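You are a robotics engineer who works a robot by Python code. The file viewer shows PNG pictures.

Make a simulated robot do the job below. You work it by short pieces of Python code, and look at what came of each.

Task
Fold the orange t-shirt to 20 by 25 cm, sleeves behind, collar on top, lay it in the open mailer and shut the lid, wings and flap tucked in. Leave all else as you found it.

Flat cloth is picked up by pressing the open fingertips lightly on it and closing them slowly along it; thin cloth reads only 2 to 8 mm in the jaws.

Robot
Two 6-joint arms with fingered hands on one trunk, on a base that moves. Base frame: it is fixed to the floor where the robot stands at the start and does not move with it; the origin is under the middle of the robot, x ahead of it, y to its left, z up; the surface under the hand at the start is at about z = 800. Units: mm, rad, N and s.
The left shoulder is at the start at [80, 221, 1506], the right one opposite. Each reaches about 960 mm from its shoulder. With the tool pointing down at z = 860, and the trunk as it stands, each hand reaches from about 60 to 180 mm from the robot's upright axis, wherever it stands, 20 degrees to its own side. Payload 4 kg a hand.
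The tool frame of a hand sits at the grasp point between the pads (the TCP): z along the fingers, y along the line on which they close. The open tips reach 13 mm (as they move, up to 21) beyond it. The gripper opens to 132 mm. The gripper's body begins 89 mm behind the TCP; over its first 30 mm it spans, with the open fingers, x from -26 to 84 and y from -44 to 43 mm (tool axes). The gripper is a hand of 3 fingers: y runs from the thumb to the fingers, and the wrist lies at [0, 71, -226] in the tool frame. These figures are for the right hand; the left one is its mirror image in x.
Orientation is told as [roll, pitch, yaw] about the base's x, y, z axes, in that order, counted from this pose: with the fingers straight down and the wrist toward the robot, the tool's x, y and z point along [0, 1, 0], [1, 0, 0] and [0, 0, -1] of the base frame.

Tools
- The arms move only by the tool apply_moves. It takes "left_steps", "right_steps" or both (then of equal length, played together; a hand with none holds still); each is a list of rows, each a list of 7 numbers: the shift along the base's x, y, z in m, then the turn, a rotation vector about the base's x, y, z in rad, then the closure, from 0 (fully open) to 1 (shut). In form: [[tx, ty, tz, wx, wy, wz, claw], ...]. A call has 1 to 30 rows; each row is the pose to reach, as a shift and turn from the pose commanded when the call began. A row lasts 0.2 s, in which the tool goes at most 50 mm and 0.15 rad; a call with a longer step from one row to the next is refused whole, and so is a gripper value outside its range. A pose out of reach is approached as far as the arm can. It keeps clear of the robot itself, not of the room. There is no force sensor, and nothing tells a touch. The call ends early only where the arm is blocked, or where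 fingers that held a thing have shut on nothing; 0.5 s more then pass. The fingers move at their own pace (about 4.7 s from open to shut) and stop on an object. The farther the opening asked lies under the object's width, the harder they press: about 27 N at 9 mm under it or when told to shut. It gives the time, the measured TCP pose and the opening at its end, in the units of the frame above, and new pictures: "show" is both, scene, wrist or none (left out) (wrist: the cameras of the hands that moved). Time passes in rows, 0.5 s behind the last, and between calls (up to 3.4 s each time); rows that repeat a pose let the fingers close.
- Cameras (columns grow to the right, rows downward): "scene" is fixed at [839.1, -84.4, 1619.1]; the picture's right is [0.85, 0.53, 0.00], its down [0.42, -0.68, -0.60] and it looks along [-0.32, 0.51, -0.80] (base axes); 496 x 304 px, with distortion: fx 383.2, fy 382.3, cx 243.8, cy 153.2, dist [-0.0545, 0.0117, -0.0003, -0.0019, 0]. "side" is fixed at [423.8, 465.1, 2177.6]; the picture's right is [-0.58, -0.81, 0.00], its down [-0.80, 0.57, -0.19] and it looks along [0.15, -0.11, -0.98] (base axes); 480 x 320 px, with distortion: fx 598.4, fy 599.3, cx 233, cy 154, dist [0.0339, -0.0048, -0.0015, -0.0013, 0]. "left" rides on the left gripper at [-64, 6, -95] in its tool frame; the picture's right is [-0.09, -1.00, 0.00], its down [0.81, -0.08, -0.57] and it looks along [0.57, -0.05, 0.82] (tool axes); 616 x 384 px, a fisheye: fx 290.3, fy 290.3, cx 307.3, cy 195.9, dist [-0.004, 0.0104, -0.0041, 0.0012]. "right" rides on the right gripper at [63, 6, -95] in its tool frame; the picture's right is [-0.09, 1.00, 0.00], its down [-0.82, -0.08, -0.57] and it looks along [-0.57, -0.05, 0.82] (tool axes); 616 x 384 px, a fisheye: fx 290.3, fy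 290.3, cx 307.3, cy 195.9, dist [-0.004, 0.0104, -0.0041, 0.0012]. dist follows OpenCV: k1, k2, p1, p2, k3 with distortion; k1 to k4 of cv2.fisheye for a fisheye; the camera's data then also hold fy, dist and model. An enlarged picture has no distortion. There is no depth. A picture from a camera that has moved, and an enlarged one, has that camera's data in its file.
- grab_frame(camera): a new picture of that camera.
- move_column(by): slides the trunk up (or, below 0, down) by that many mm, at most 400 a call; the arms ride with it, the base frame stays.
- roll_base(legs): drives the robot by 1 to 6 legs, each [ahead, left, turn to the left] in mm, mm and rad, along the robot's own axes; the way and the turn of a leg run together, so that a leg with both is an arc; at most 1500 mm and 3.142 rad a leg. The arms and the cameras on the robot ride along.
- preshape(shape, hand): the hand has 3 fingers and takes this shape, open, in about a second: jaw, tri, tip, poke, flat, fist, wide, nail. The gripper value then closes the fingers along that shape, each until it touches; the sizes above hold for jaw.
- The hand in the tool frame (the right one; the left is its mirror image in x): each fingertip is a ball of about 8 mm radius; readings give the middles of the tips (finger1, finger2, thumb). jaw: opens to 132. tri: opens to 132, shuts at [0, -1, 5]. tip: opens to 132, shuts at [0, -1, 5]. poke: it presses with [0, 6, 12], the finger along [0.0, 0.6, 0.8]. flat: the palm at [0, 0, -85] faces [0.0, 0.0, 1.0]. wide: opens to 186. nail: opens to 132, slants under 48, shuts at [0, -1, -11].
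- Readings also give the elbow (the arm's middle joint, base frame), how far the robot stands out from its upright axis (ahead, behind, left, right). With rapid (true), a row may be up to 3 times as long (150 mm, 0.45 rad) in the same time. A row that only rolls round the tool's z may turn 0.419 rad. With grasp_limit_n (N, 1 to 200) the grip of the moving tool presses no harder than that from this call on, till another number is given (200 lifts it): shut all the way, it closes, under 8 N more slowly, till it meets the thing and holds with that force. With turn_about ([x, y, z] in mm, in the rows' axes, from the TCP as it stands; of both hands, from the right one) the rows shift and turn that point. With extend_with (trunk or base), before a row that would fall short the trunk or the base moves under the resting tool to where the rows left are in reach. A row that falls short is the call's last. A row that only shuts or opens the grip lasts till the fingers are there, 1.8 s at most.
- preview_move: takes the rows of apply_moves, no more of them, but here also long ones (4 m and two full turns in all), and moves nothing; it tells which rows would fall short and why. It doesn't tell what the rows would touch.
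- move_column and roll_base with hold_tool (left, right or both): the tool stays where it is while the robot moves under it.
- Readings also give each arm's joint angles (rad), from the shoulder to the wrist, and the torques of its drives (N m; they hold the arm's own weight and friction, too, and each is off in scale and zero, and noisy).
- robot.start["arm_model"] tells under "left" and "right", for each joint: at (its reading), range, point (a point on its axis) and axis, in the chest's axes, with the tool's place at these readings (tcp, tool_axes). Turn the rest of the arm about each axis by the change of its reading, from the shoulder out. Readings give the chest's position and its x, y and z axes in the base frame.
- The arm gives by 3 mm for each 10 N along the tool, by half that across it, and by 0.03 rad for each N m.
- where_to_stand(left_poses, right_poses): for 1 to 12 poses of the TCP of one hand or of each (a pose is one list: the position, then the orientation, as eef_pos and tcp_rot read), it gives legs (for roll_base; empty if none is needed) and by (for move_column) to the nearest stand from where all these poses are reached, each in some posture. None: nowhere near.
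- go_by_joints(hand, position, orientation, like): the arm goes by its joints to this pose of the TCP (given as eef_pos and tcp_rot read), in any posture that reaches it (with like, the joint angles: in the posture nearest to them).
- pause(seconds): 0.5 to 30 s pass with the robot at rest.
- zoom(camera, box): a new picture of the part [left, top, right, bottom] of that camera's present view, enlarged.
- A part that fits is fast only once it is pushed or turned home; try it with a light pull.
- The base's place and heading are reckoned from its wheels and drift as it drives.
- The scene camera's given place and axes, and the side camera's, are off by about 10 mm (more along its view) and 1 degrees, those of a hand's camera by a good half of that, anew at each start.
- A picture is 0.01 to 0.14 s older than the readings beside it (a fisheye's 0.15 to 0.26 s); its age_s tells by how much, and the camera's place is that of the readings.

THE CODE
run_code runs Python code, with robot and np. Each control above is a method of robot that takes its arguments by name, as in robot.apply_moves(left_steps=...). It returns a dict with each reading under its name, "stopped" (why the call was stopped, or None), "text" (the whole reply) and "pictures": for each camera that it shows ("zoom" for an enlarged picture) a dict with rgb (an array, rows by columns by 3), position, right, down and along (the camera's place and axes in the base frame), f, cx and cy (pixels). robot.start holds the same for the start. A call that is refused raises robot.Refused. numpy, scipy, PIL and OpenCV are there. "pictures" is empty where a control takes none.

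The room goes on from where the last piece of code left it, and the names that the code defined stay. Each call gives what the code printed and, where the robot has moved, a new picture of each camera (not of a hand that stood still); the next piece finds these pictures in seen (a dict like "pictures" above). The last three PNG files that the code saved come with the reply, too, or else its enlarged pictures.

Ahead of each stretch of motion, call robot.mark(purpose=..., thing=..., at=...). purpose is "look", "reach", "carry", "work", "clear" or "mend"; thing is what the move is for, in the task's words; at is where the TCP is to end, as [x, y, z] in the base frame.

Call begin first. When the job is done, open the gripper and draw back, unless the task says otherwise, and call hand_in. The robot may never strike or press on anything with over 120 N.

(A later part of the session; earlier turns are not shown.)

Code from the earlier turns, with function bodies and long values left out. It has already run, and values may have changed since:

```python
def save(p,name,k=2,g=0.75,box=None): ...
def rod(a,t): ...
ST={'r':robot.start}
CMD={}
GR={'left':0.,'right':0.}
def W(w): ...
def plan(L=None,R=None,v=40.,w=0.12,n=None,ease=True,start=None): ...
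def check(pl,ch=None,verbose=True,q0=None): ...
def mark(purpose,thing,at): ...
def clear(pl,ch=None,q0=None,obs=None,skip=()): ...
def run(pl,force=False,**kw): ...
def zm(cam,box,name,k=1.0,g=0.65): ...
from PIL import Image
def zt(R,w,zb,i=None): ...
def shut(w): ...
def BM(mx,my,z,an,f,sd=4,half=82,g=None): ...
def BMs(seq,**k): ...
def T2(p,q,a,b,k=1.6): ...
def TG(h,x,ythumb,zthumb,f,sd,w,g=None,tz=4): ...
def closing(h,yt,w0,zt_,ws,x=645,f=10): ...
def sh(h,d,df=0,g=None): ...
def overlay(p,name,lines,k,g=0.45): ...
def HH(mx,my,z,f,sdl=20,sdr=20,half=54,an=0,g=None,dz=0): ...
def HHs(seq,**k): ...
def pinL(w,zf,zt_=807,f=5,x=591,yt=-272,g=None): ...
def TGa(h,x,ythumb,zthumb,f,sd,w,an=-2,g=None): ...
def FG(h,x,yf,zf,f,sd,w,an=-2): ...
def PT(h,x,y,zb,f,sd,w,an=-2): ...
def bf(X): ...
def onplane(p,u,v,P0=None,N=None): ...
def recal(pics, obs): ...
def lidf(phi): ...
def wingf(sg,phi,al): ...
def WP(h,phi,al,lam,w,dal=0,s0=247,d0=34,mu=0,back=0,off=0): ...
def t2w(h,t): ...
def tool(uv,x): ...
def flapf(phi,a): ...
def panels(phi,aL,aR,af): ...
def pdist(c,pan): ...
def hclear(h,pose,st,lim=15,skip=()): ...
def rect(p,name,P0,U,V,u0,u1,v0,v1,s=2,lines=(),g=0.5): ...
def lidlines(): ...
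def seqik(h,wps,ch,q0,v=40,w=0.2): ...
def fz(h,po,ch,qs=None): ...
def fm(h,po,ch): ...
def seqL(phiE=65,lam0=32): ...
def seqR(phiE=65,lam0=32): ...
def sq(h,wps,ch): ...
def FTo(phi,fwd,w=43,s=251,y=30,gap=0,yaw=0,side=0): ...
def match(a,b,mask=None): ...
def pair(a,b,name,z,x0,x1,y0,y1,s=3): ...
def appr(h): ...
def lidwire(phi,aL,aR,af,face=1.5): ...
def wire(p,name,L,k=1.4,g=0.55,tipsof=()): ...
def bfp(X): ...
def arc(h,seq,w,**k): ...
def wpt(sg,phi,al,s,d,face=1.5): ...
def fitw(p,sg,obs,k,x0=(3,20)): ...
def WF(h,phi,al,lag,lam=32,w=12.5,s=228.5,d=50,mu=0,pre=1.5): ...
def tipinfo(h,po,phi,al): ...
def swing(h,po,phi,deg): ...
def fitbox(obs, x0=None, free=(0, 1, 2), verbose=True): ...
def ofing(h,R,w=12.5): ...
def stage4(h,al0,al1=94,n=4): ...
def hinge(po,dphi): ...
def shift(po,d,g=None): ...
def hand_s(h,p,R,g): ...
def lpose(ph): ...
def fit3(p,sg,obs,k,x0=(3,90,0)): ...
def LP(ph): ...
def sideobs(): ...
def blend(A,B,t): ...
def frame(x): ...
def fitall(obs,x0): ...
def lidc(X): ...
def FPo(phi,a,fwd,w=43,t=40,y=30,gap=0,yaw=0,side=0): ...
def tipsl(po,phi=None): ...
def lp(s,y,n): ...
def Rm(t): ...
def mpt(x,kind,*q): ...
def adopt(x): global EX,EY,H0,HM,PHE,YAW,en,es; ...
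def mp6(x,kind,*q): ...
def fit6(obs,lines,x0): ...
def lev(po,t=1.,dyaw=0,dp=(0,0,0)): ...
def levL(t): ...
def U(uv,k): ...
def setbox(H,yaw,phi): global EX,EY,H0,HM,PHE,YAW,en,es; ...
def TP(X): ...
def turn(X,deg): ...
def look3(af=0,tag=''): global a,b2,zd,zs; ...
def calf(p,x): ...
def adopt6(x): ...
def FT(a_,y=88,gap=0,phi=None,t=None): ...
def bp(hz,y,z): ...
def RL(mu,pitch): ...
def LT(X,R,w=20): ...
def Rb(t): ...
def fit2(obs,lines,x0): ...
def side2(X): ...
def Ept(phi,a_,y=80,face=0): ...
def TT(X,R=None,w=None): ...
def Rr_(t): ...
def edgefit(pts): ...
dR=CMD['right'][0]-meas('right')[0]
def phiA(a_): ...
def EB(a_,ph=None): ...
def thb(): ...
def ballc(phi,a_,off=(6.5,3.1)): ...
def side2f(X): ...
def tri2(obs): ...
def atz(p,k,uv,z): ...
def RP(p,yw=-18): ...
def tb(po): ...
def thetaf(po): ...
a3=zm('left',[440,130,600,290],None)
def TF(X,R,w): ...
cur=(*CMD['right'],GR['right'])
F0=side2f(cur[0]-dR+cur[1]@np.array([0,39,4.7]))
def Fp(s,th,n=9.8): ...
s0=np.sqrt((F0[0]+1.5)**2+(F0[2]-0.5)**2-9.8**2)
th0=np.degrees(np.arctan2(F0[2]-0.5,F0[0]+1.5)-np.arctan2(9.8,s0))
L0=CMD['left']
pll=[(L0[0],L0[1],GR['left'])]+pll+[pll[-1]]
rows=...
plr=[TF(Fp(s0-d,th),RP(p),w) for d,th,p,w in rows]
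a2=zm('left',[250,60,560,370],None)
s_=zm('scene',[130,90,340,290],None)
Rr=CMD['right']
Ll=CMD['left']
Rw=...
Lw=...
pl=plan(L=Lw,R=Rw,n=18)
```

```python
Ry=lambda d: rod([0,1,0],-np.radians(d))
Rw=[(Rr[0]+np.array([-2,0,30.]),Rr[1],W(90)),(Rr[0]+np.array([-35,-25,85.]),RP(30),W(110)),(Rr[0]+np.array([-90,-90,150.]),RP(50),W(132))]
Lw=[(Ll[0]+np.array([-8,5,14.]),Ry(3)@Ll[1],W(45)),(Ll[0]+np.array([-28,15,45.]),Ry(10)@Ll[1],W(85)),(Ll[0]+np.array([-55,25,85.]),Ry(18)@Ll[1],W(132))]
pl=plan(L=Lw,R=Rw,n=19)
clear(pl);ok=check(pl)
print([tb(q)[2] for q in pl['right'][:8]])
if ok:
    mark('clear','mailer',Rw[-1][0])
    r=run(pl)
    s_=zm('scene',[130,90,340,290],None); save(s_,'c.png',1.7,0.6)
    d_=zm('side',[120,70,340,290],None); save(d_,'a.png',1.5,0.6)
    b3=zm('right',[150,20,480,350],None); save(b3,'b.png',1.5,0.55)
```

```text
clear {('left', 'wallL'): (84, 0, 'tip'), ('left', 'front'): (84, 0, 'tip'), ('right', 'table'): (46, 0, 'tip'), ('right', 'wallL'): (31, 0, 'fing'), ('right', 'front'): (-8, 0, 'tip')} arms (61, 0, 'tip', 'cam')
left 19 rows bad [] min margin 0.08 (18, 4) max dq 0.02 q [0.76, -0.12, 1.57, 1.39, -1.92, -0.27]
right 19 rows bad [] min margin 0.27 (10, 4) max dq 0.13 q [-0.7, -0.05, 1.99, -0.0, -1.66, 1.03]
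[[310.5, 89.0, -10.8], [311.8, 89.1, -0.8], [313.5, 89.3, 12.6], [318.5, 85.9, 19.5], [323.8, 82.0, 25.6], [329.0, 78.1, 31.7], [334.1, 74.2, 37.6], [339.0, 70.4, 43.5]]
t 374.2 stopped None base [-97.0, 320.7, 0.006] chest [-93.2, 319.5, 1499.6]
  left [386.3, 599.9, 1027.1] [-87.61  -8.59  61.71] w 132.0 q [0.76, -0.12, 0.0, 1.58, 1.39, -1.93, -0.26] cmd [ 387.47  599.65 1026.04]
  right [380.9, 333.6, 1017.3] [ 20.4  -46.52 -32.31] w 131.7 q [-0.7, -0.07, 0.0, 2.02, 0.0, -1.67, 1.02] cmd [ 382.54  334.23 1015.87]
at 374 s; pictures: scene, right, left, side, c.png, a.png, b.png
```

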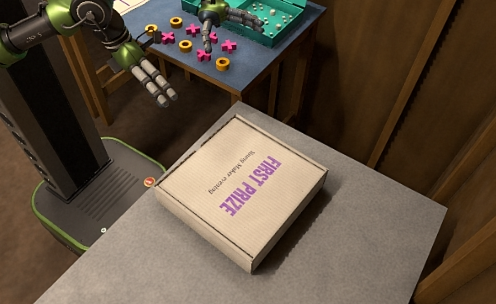

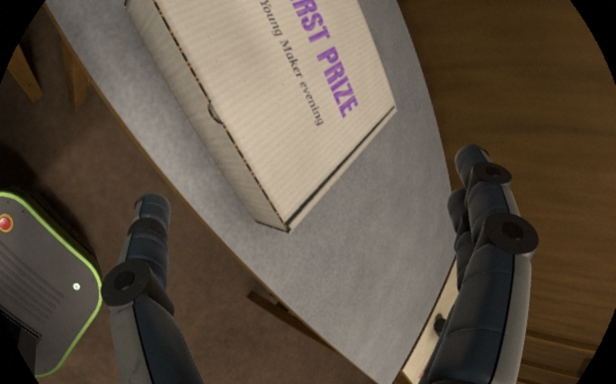

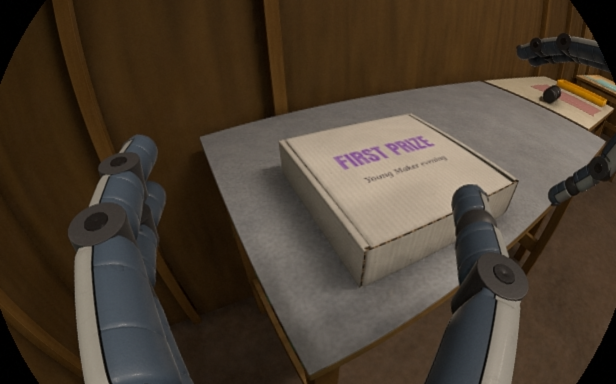

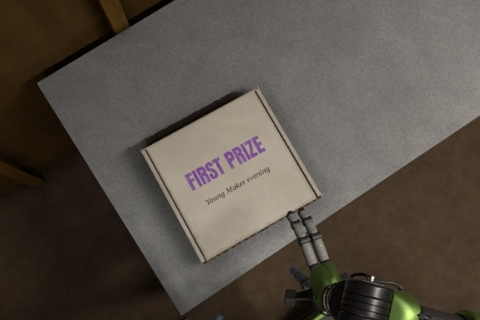

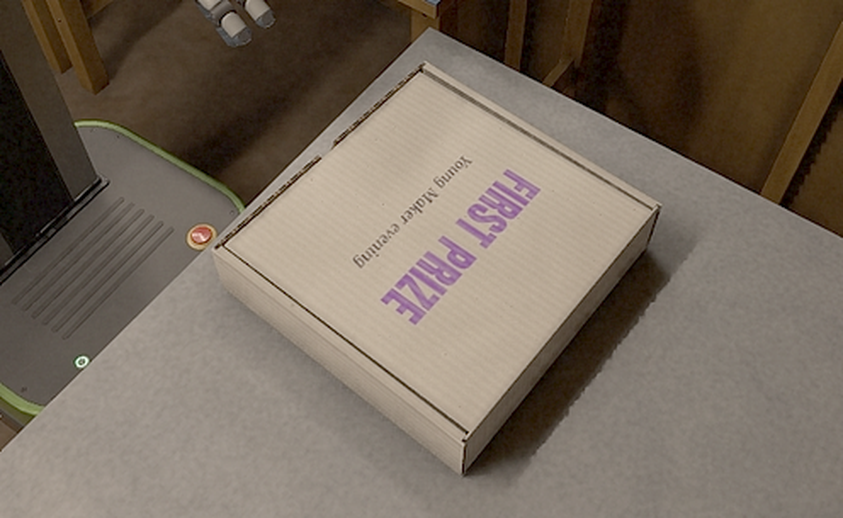

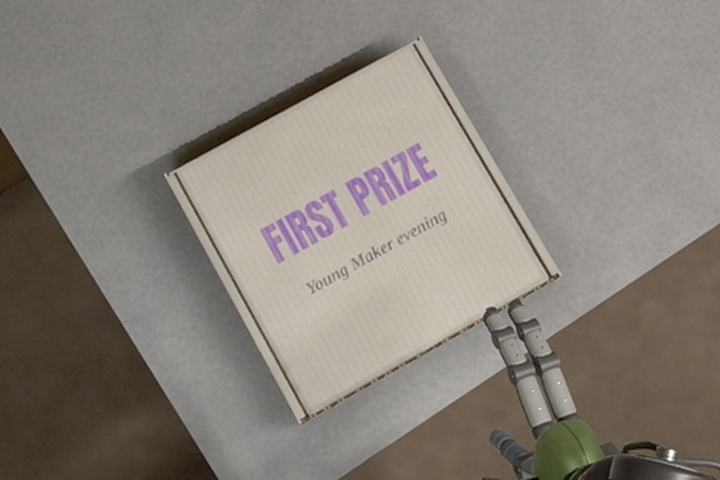

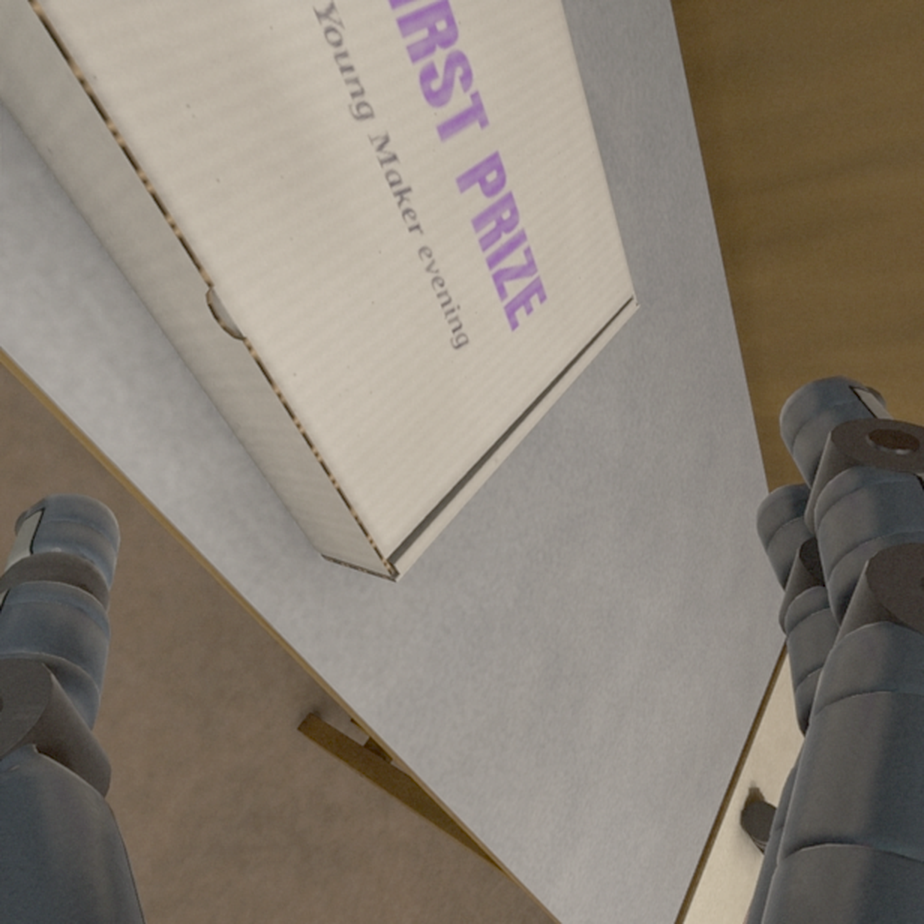

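```python
st=robot.start['pictures']
sc=robot.grab_frame(camera='scene')['pictures']['scene']['rgb'];sd=robot.grab_frame(camera='side')['pictures']['side']['rgb']
A=np.vstack([np.asarray(st['scene']['rgb']),np.asarray(sc)]).astype(np.uint8)
Image.fromarray(A).resize((A.shape[1]*2,A.shape[0]*2),Image.BICUBIC).save('a.png')
B=np.vstack([np.asarray(st['side']['rgb']),np.asarray(sd)]).astype(np.uint8)
Image.fromarray(B).resize((int(B.shape[1]*1.6),int(B.shape[0]*1.6)),Image.BICUBIC).save('b.png')
l_=zm('left',[270,100,530,300],None);save(l_,'c.png',1.7,0.55)
```

```text
at 374 s; pictures: a.png, b.png, c.png
```

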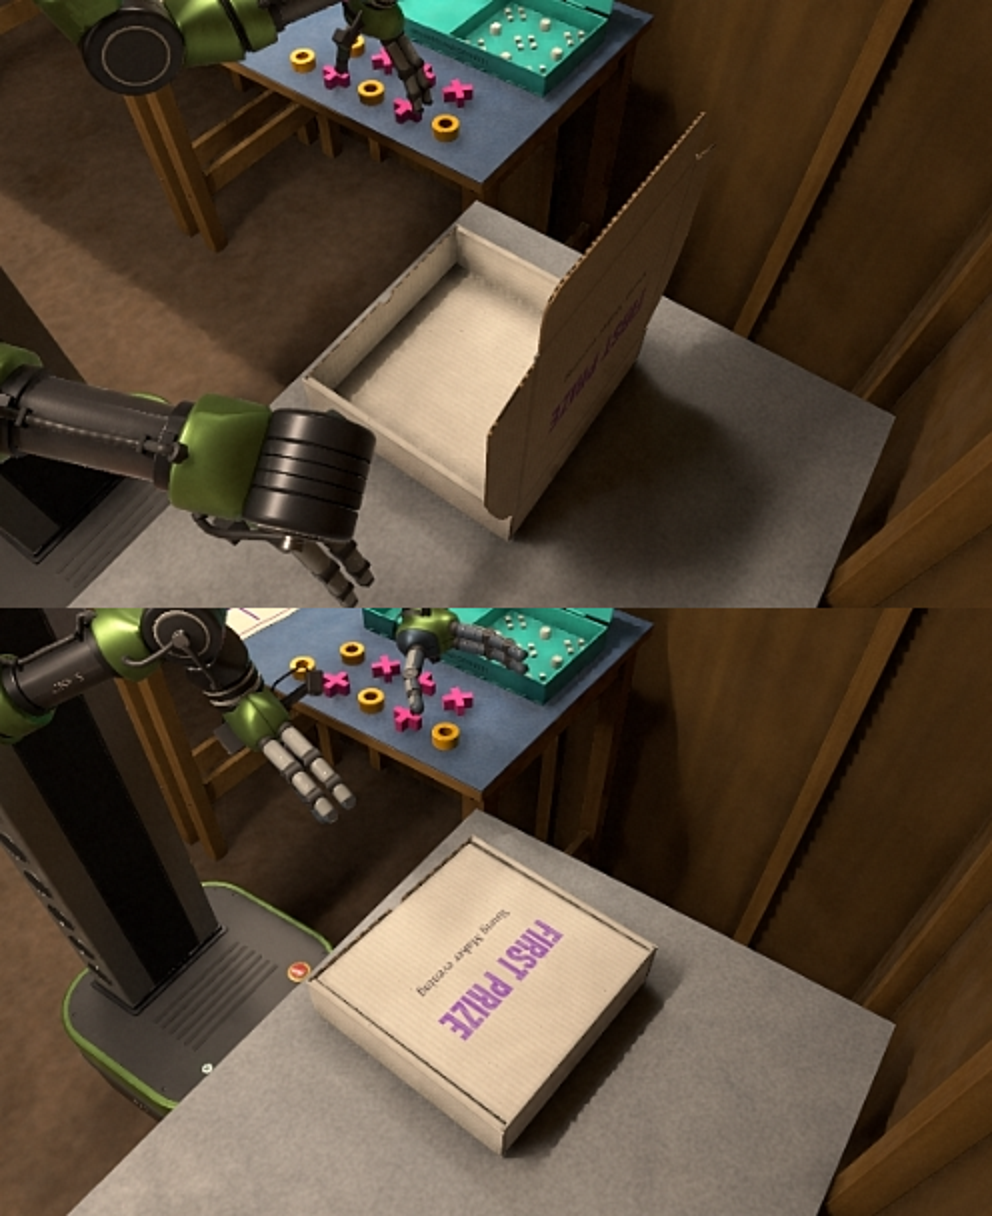

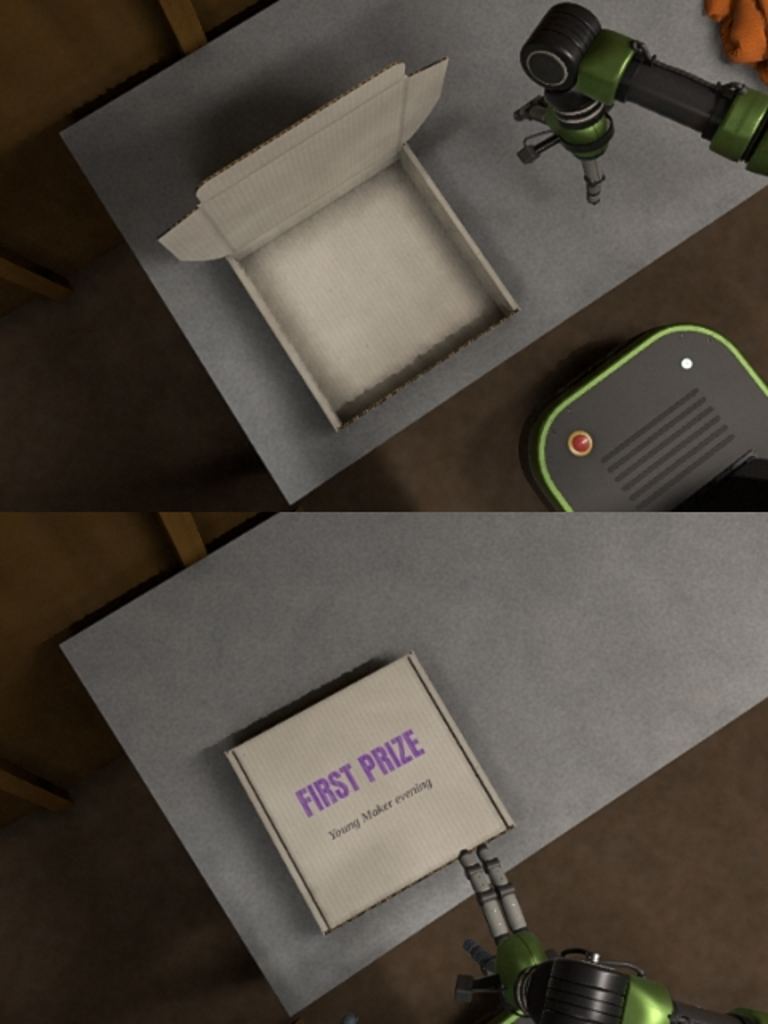

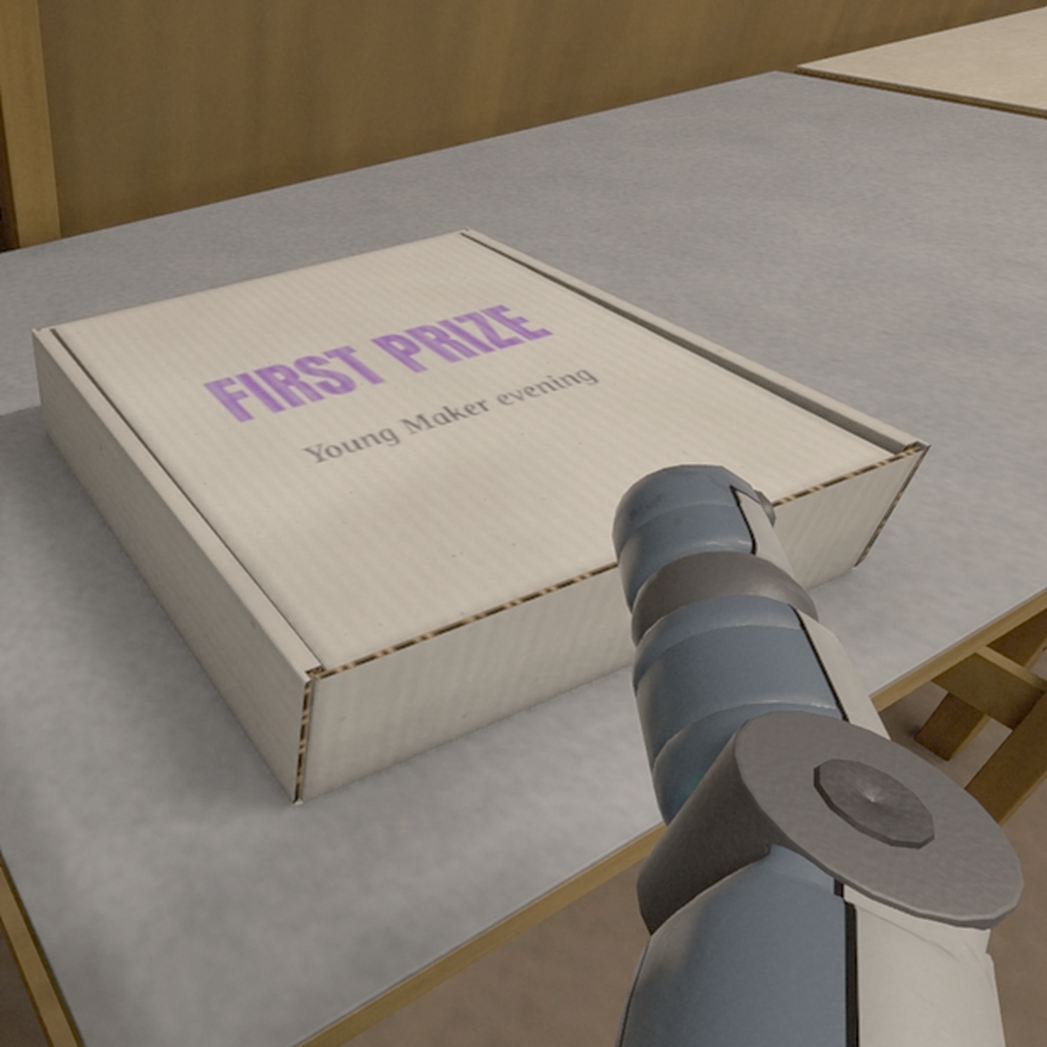

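Request:
hand_in()

```text
Handed in.
```

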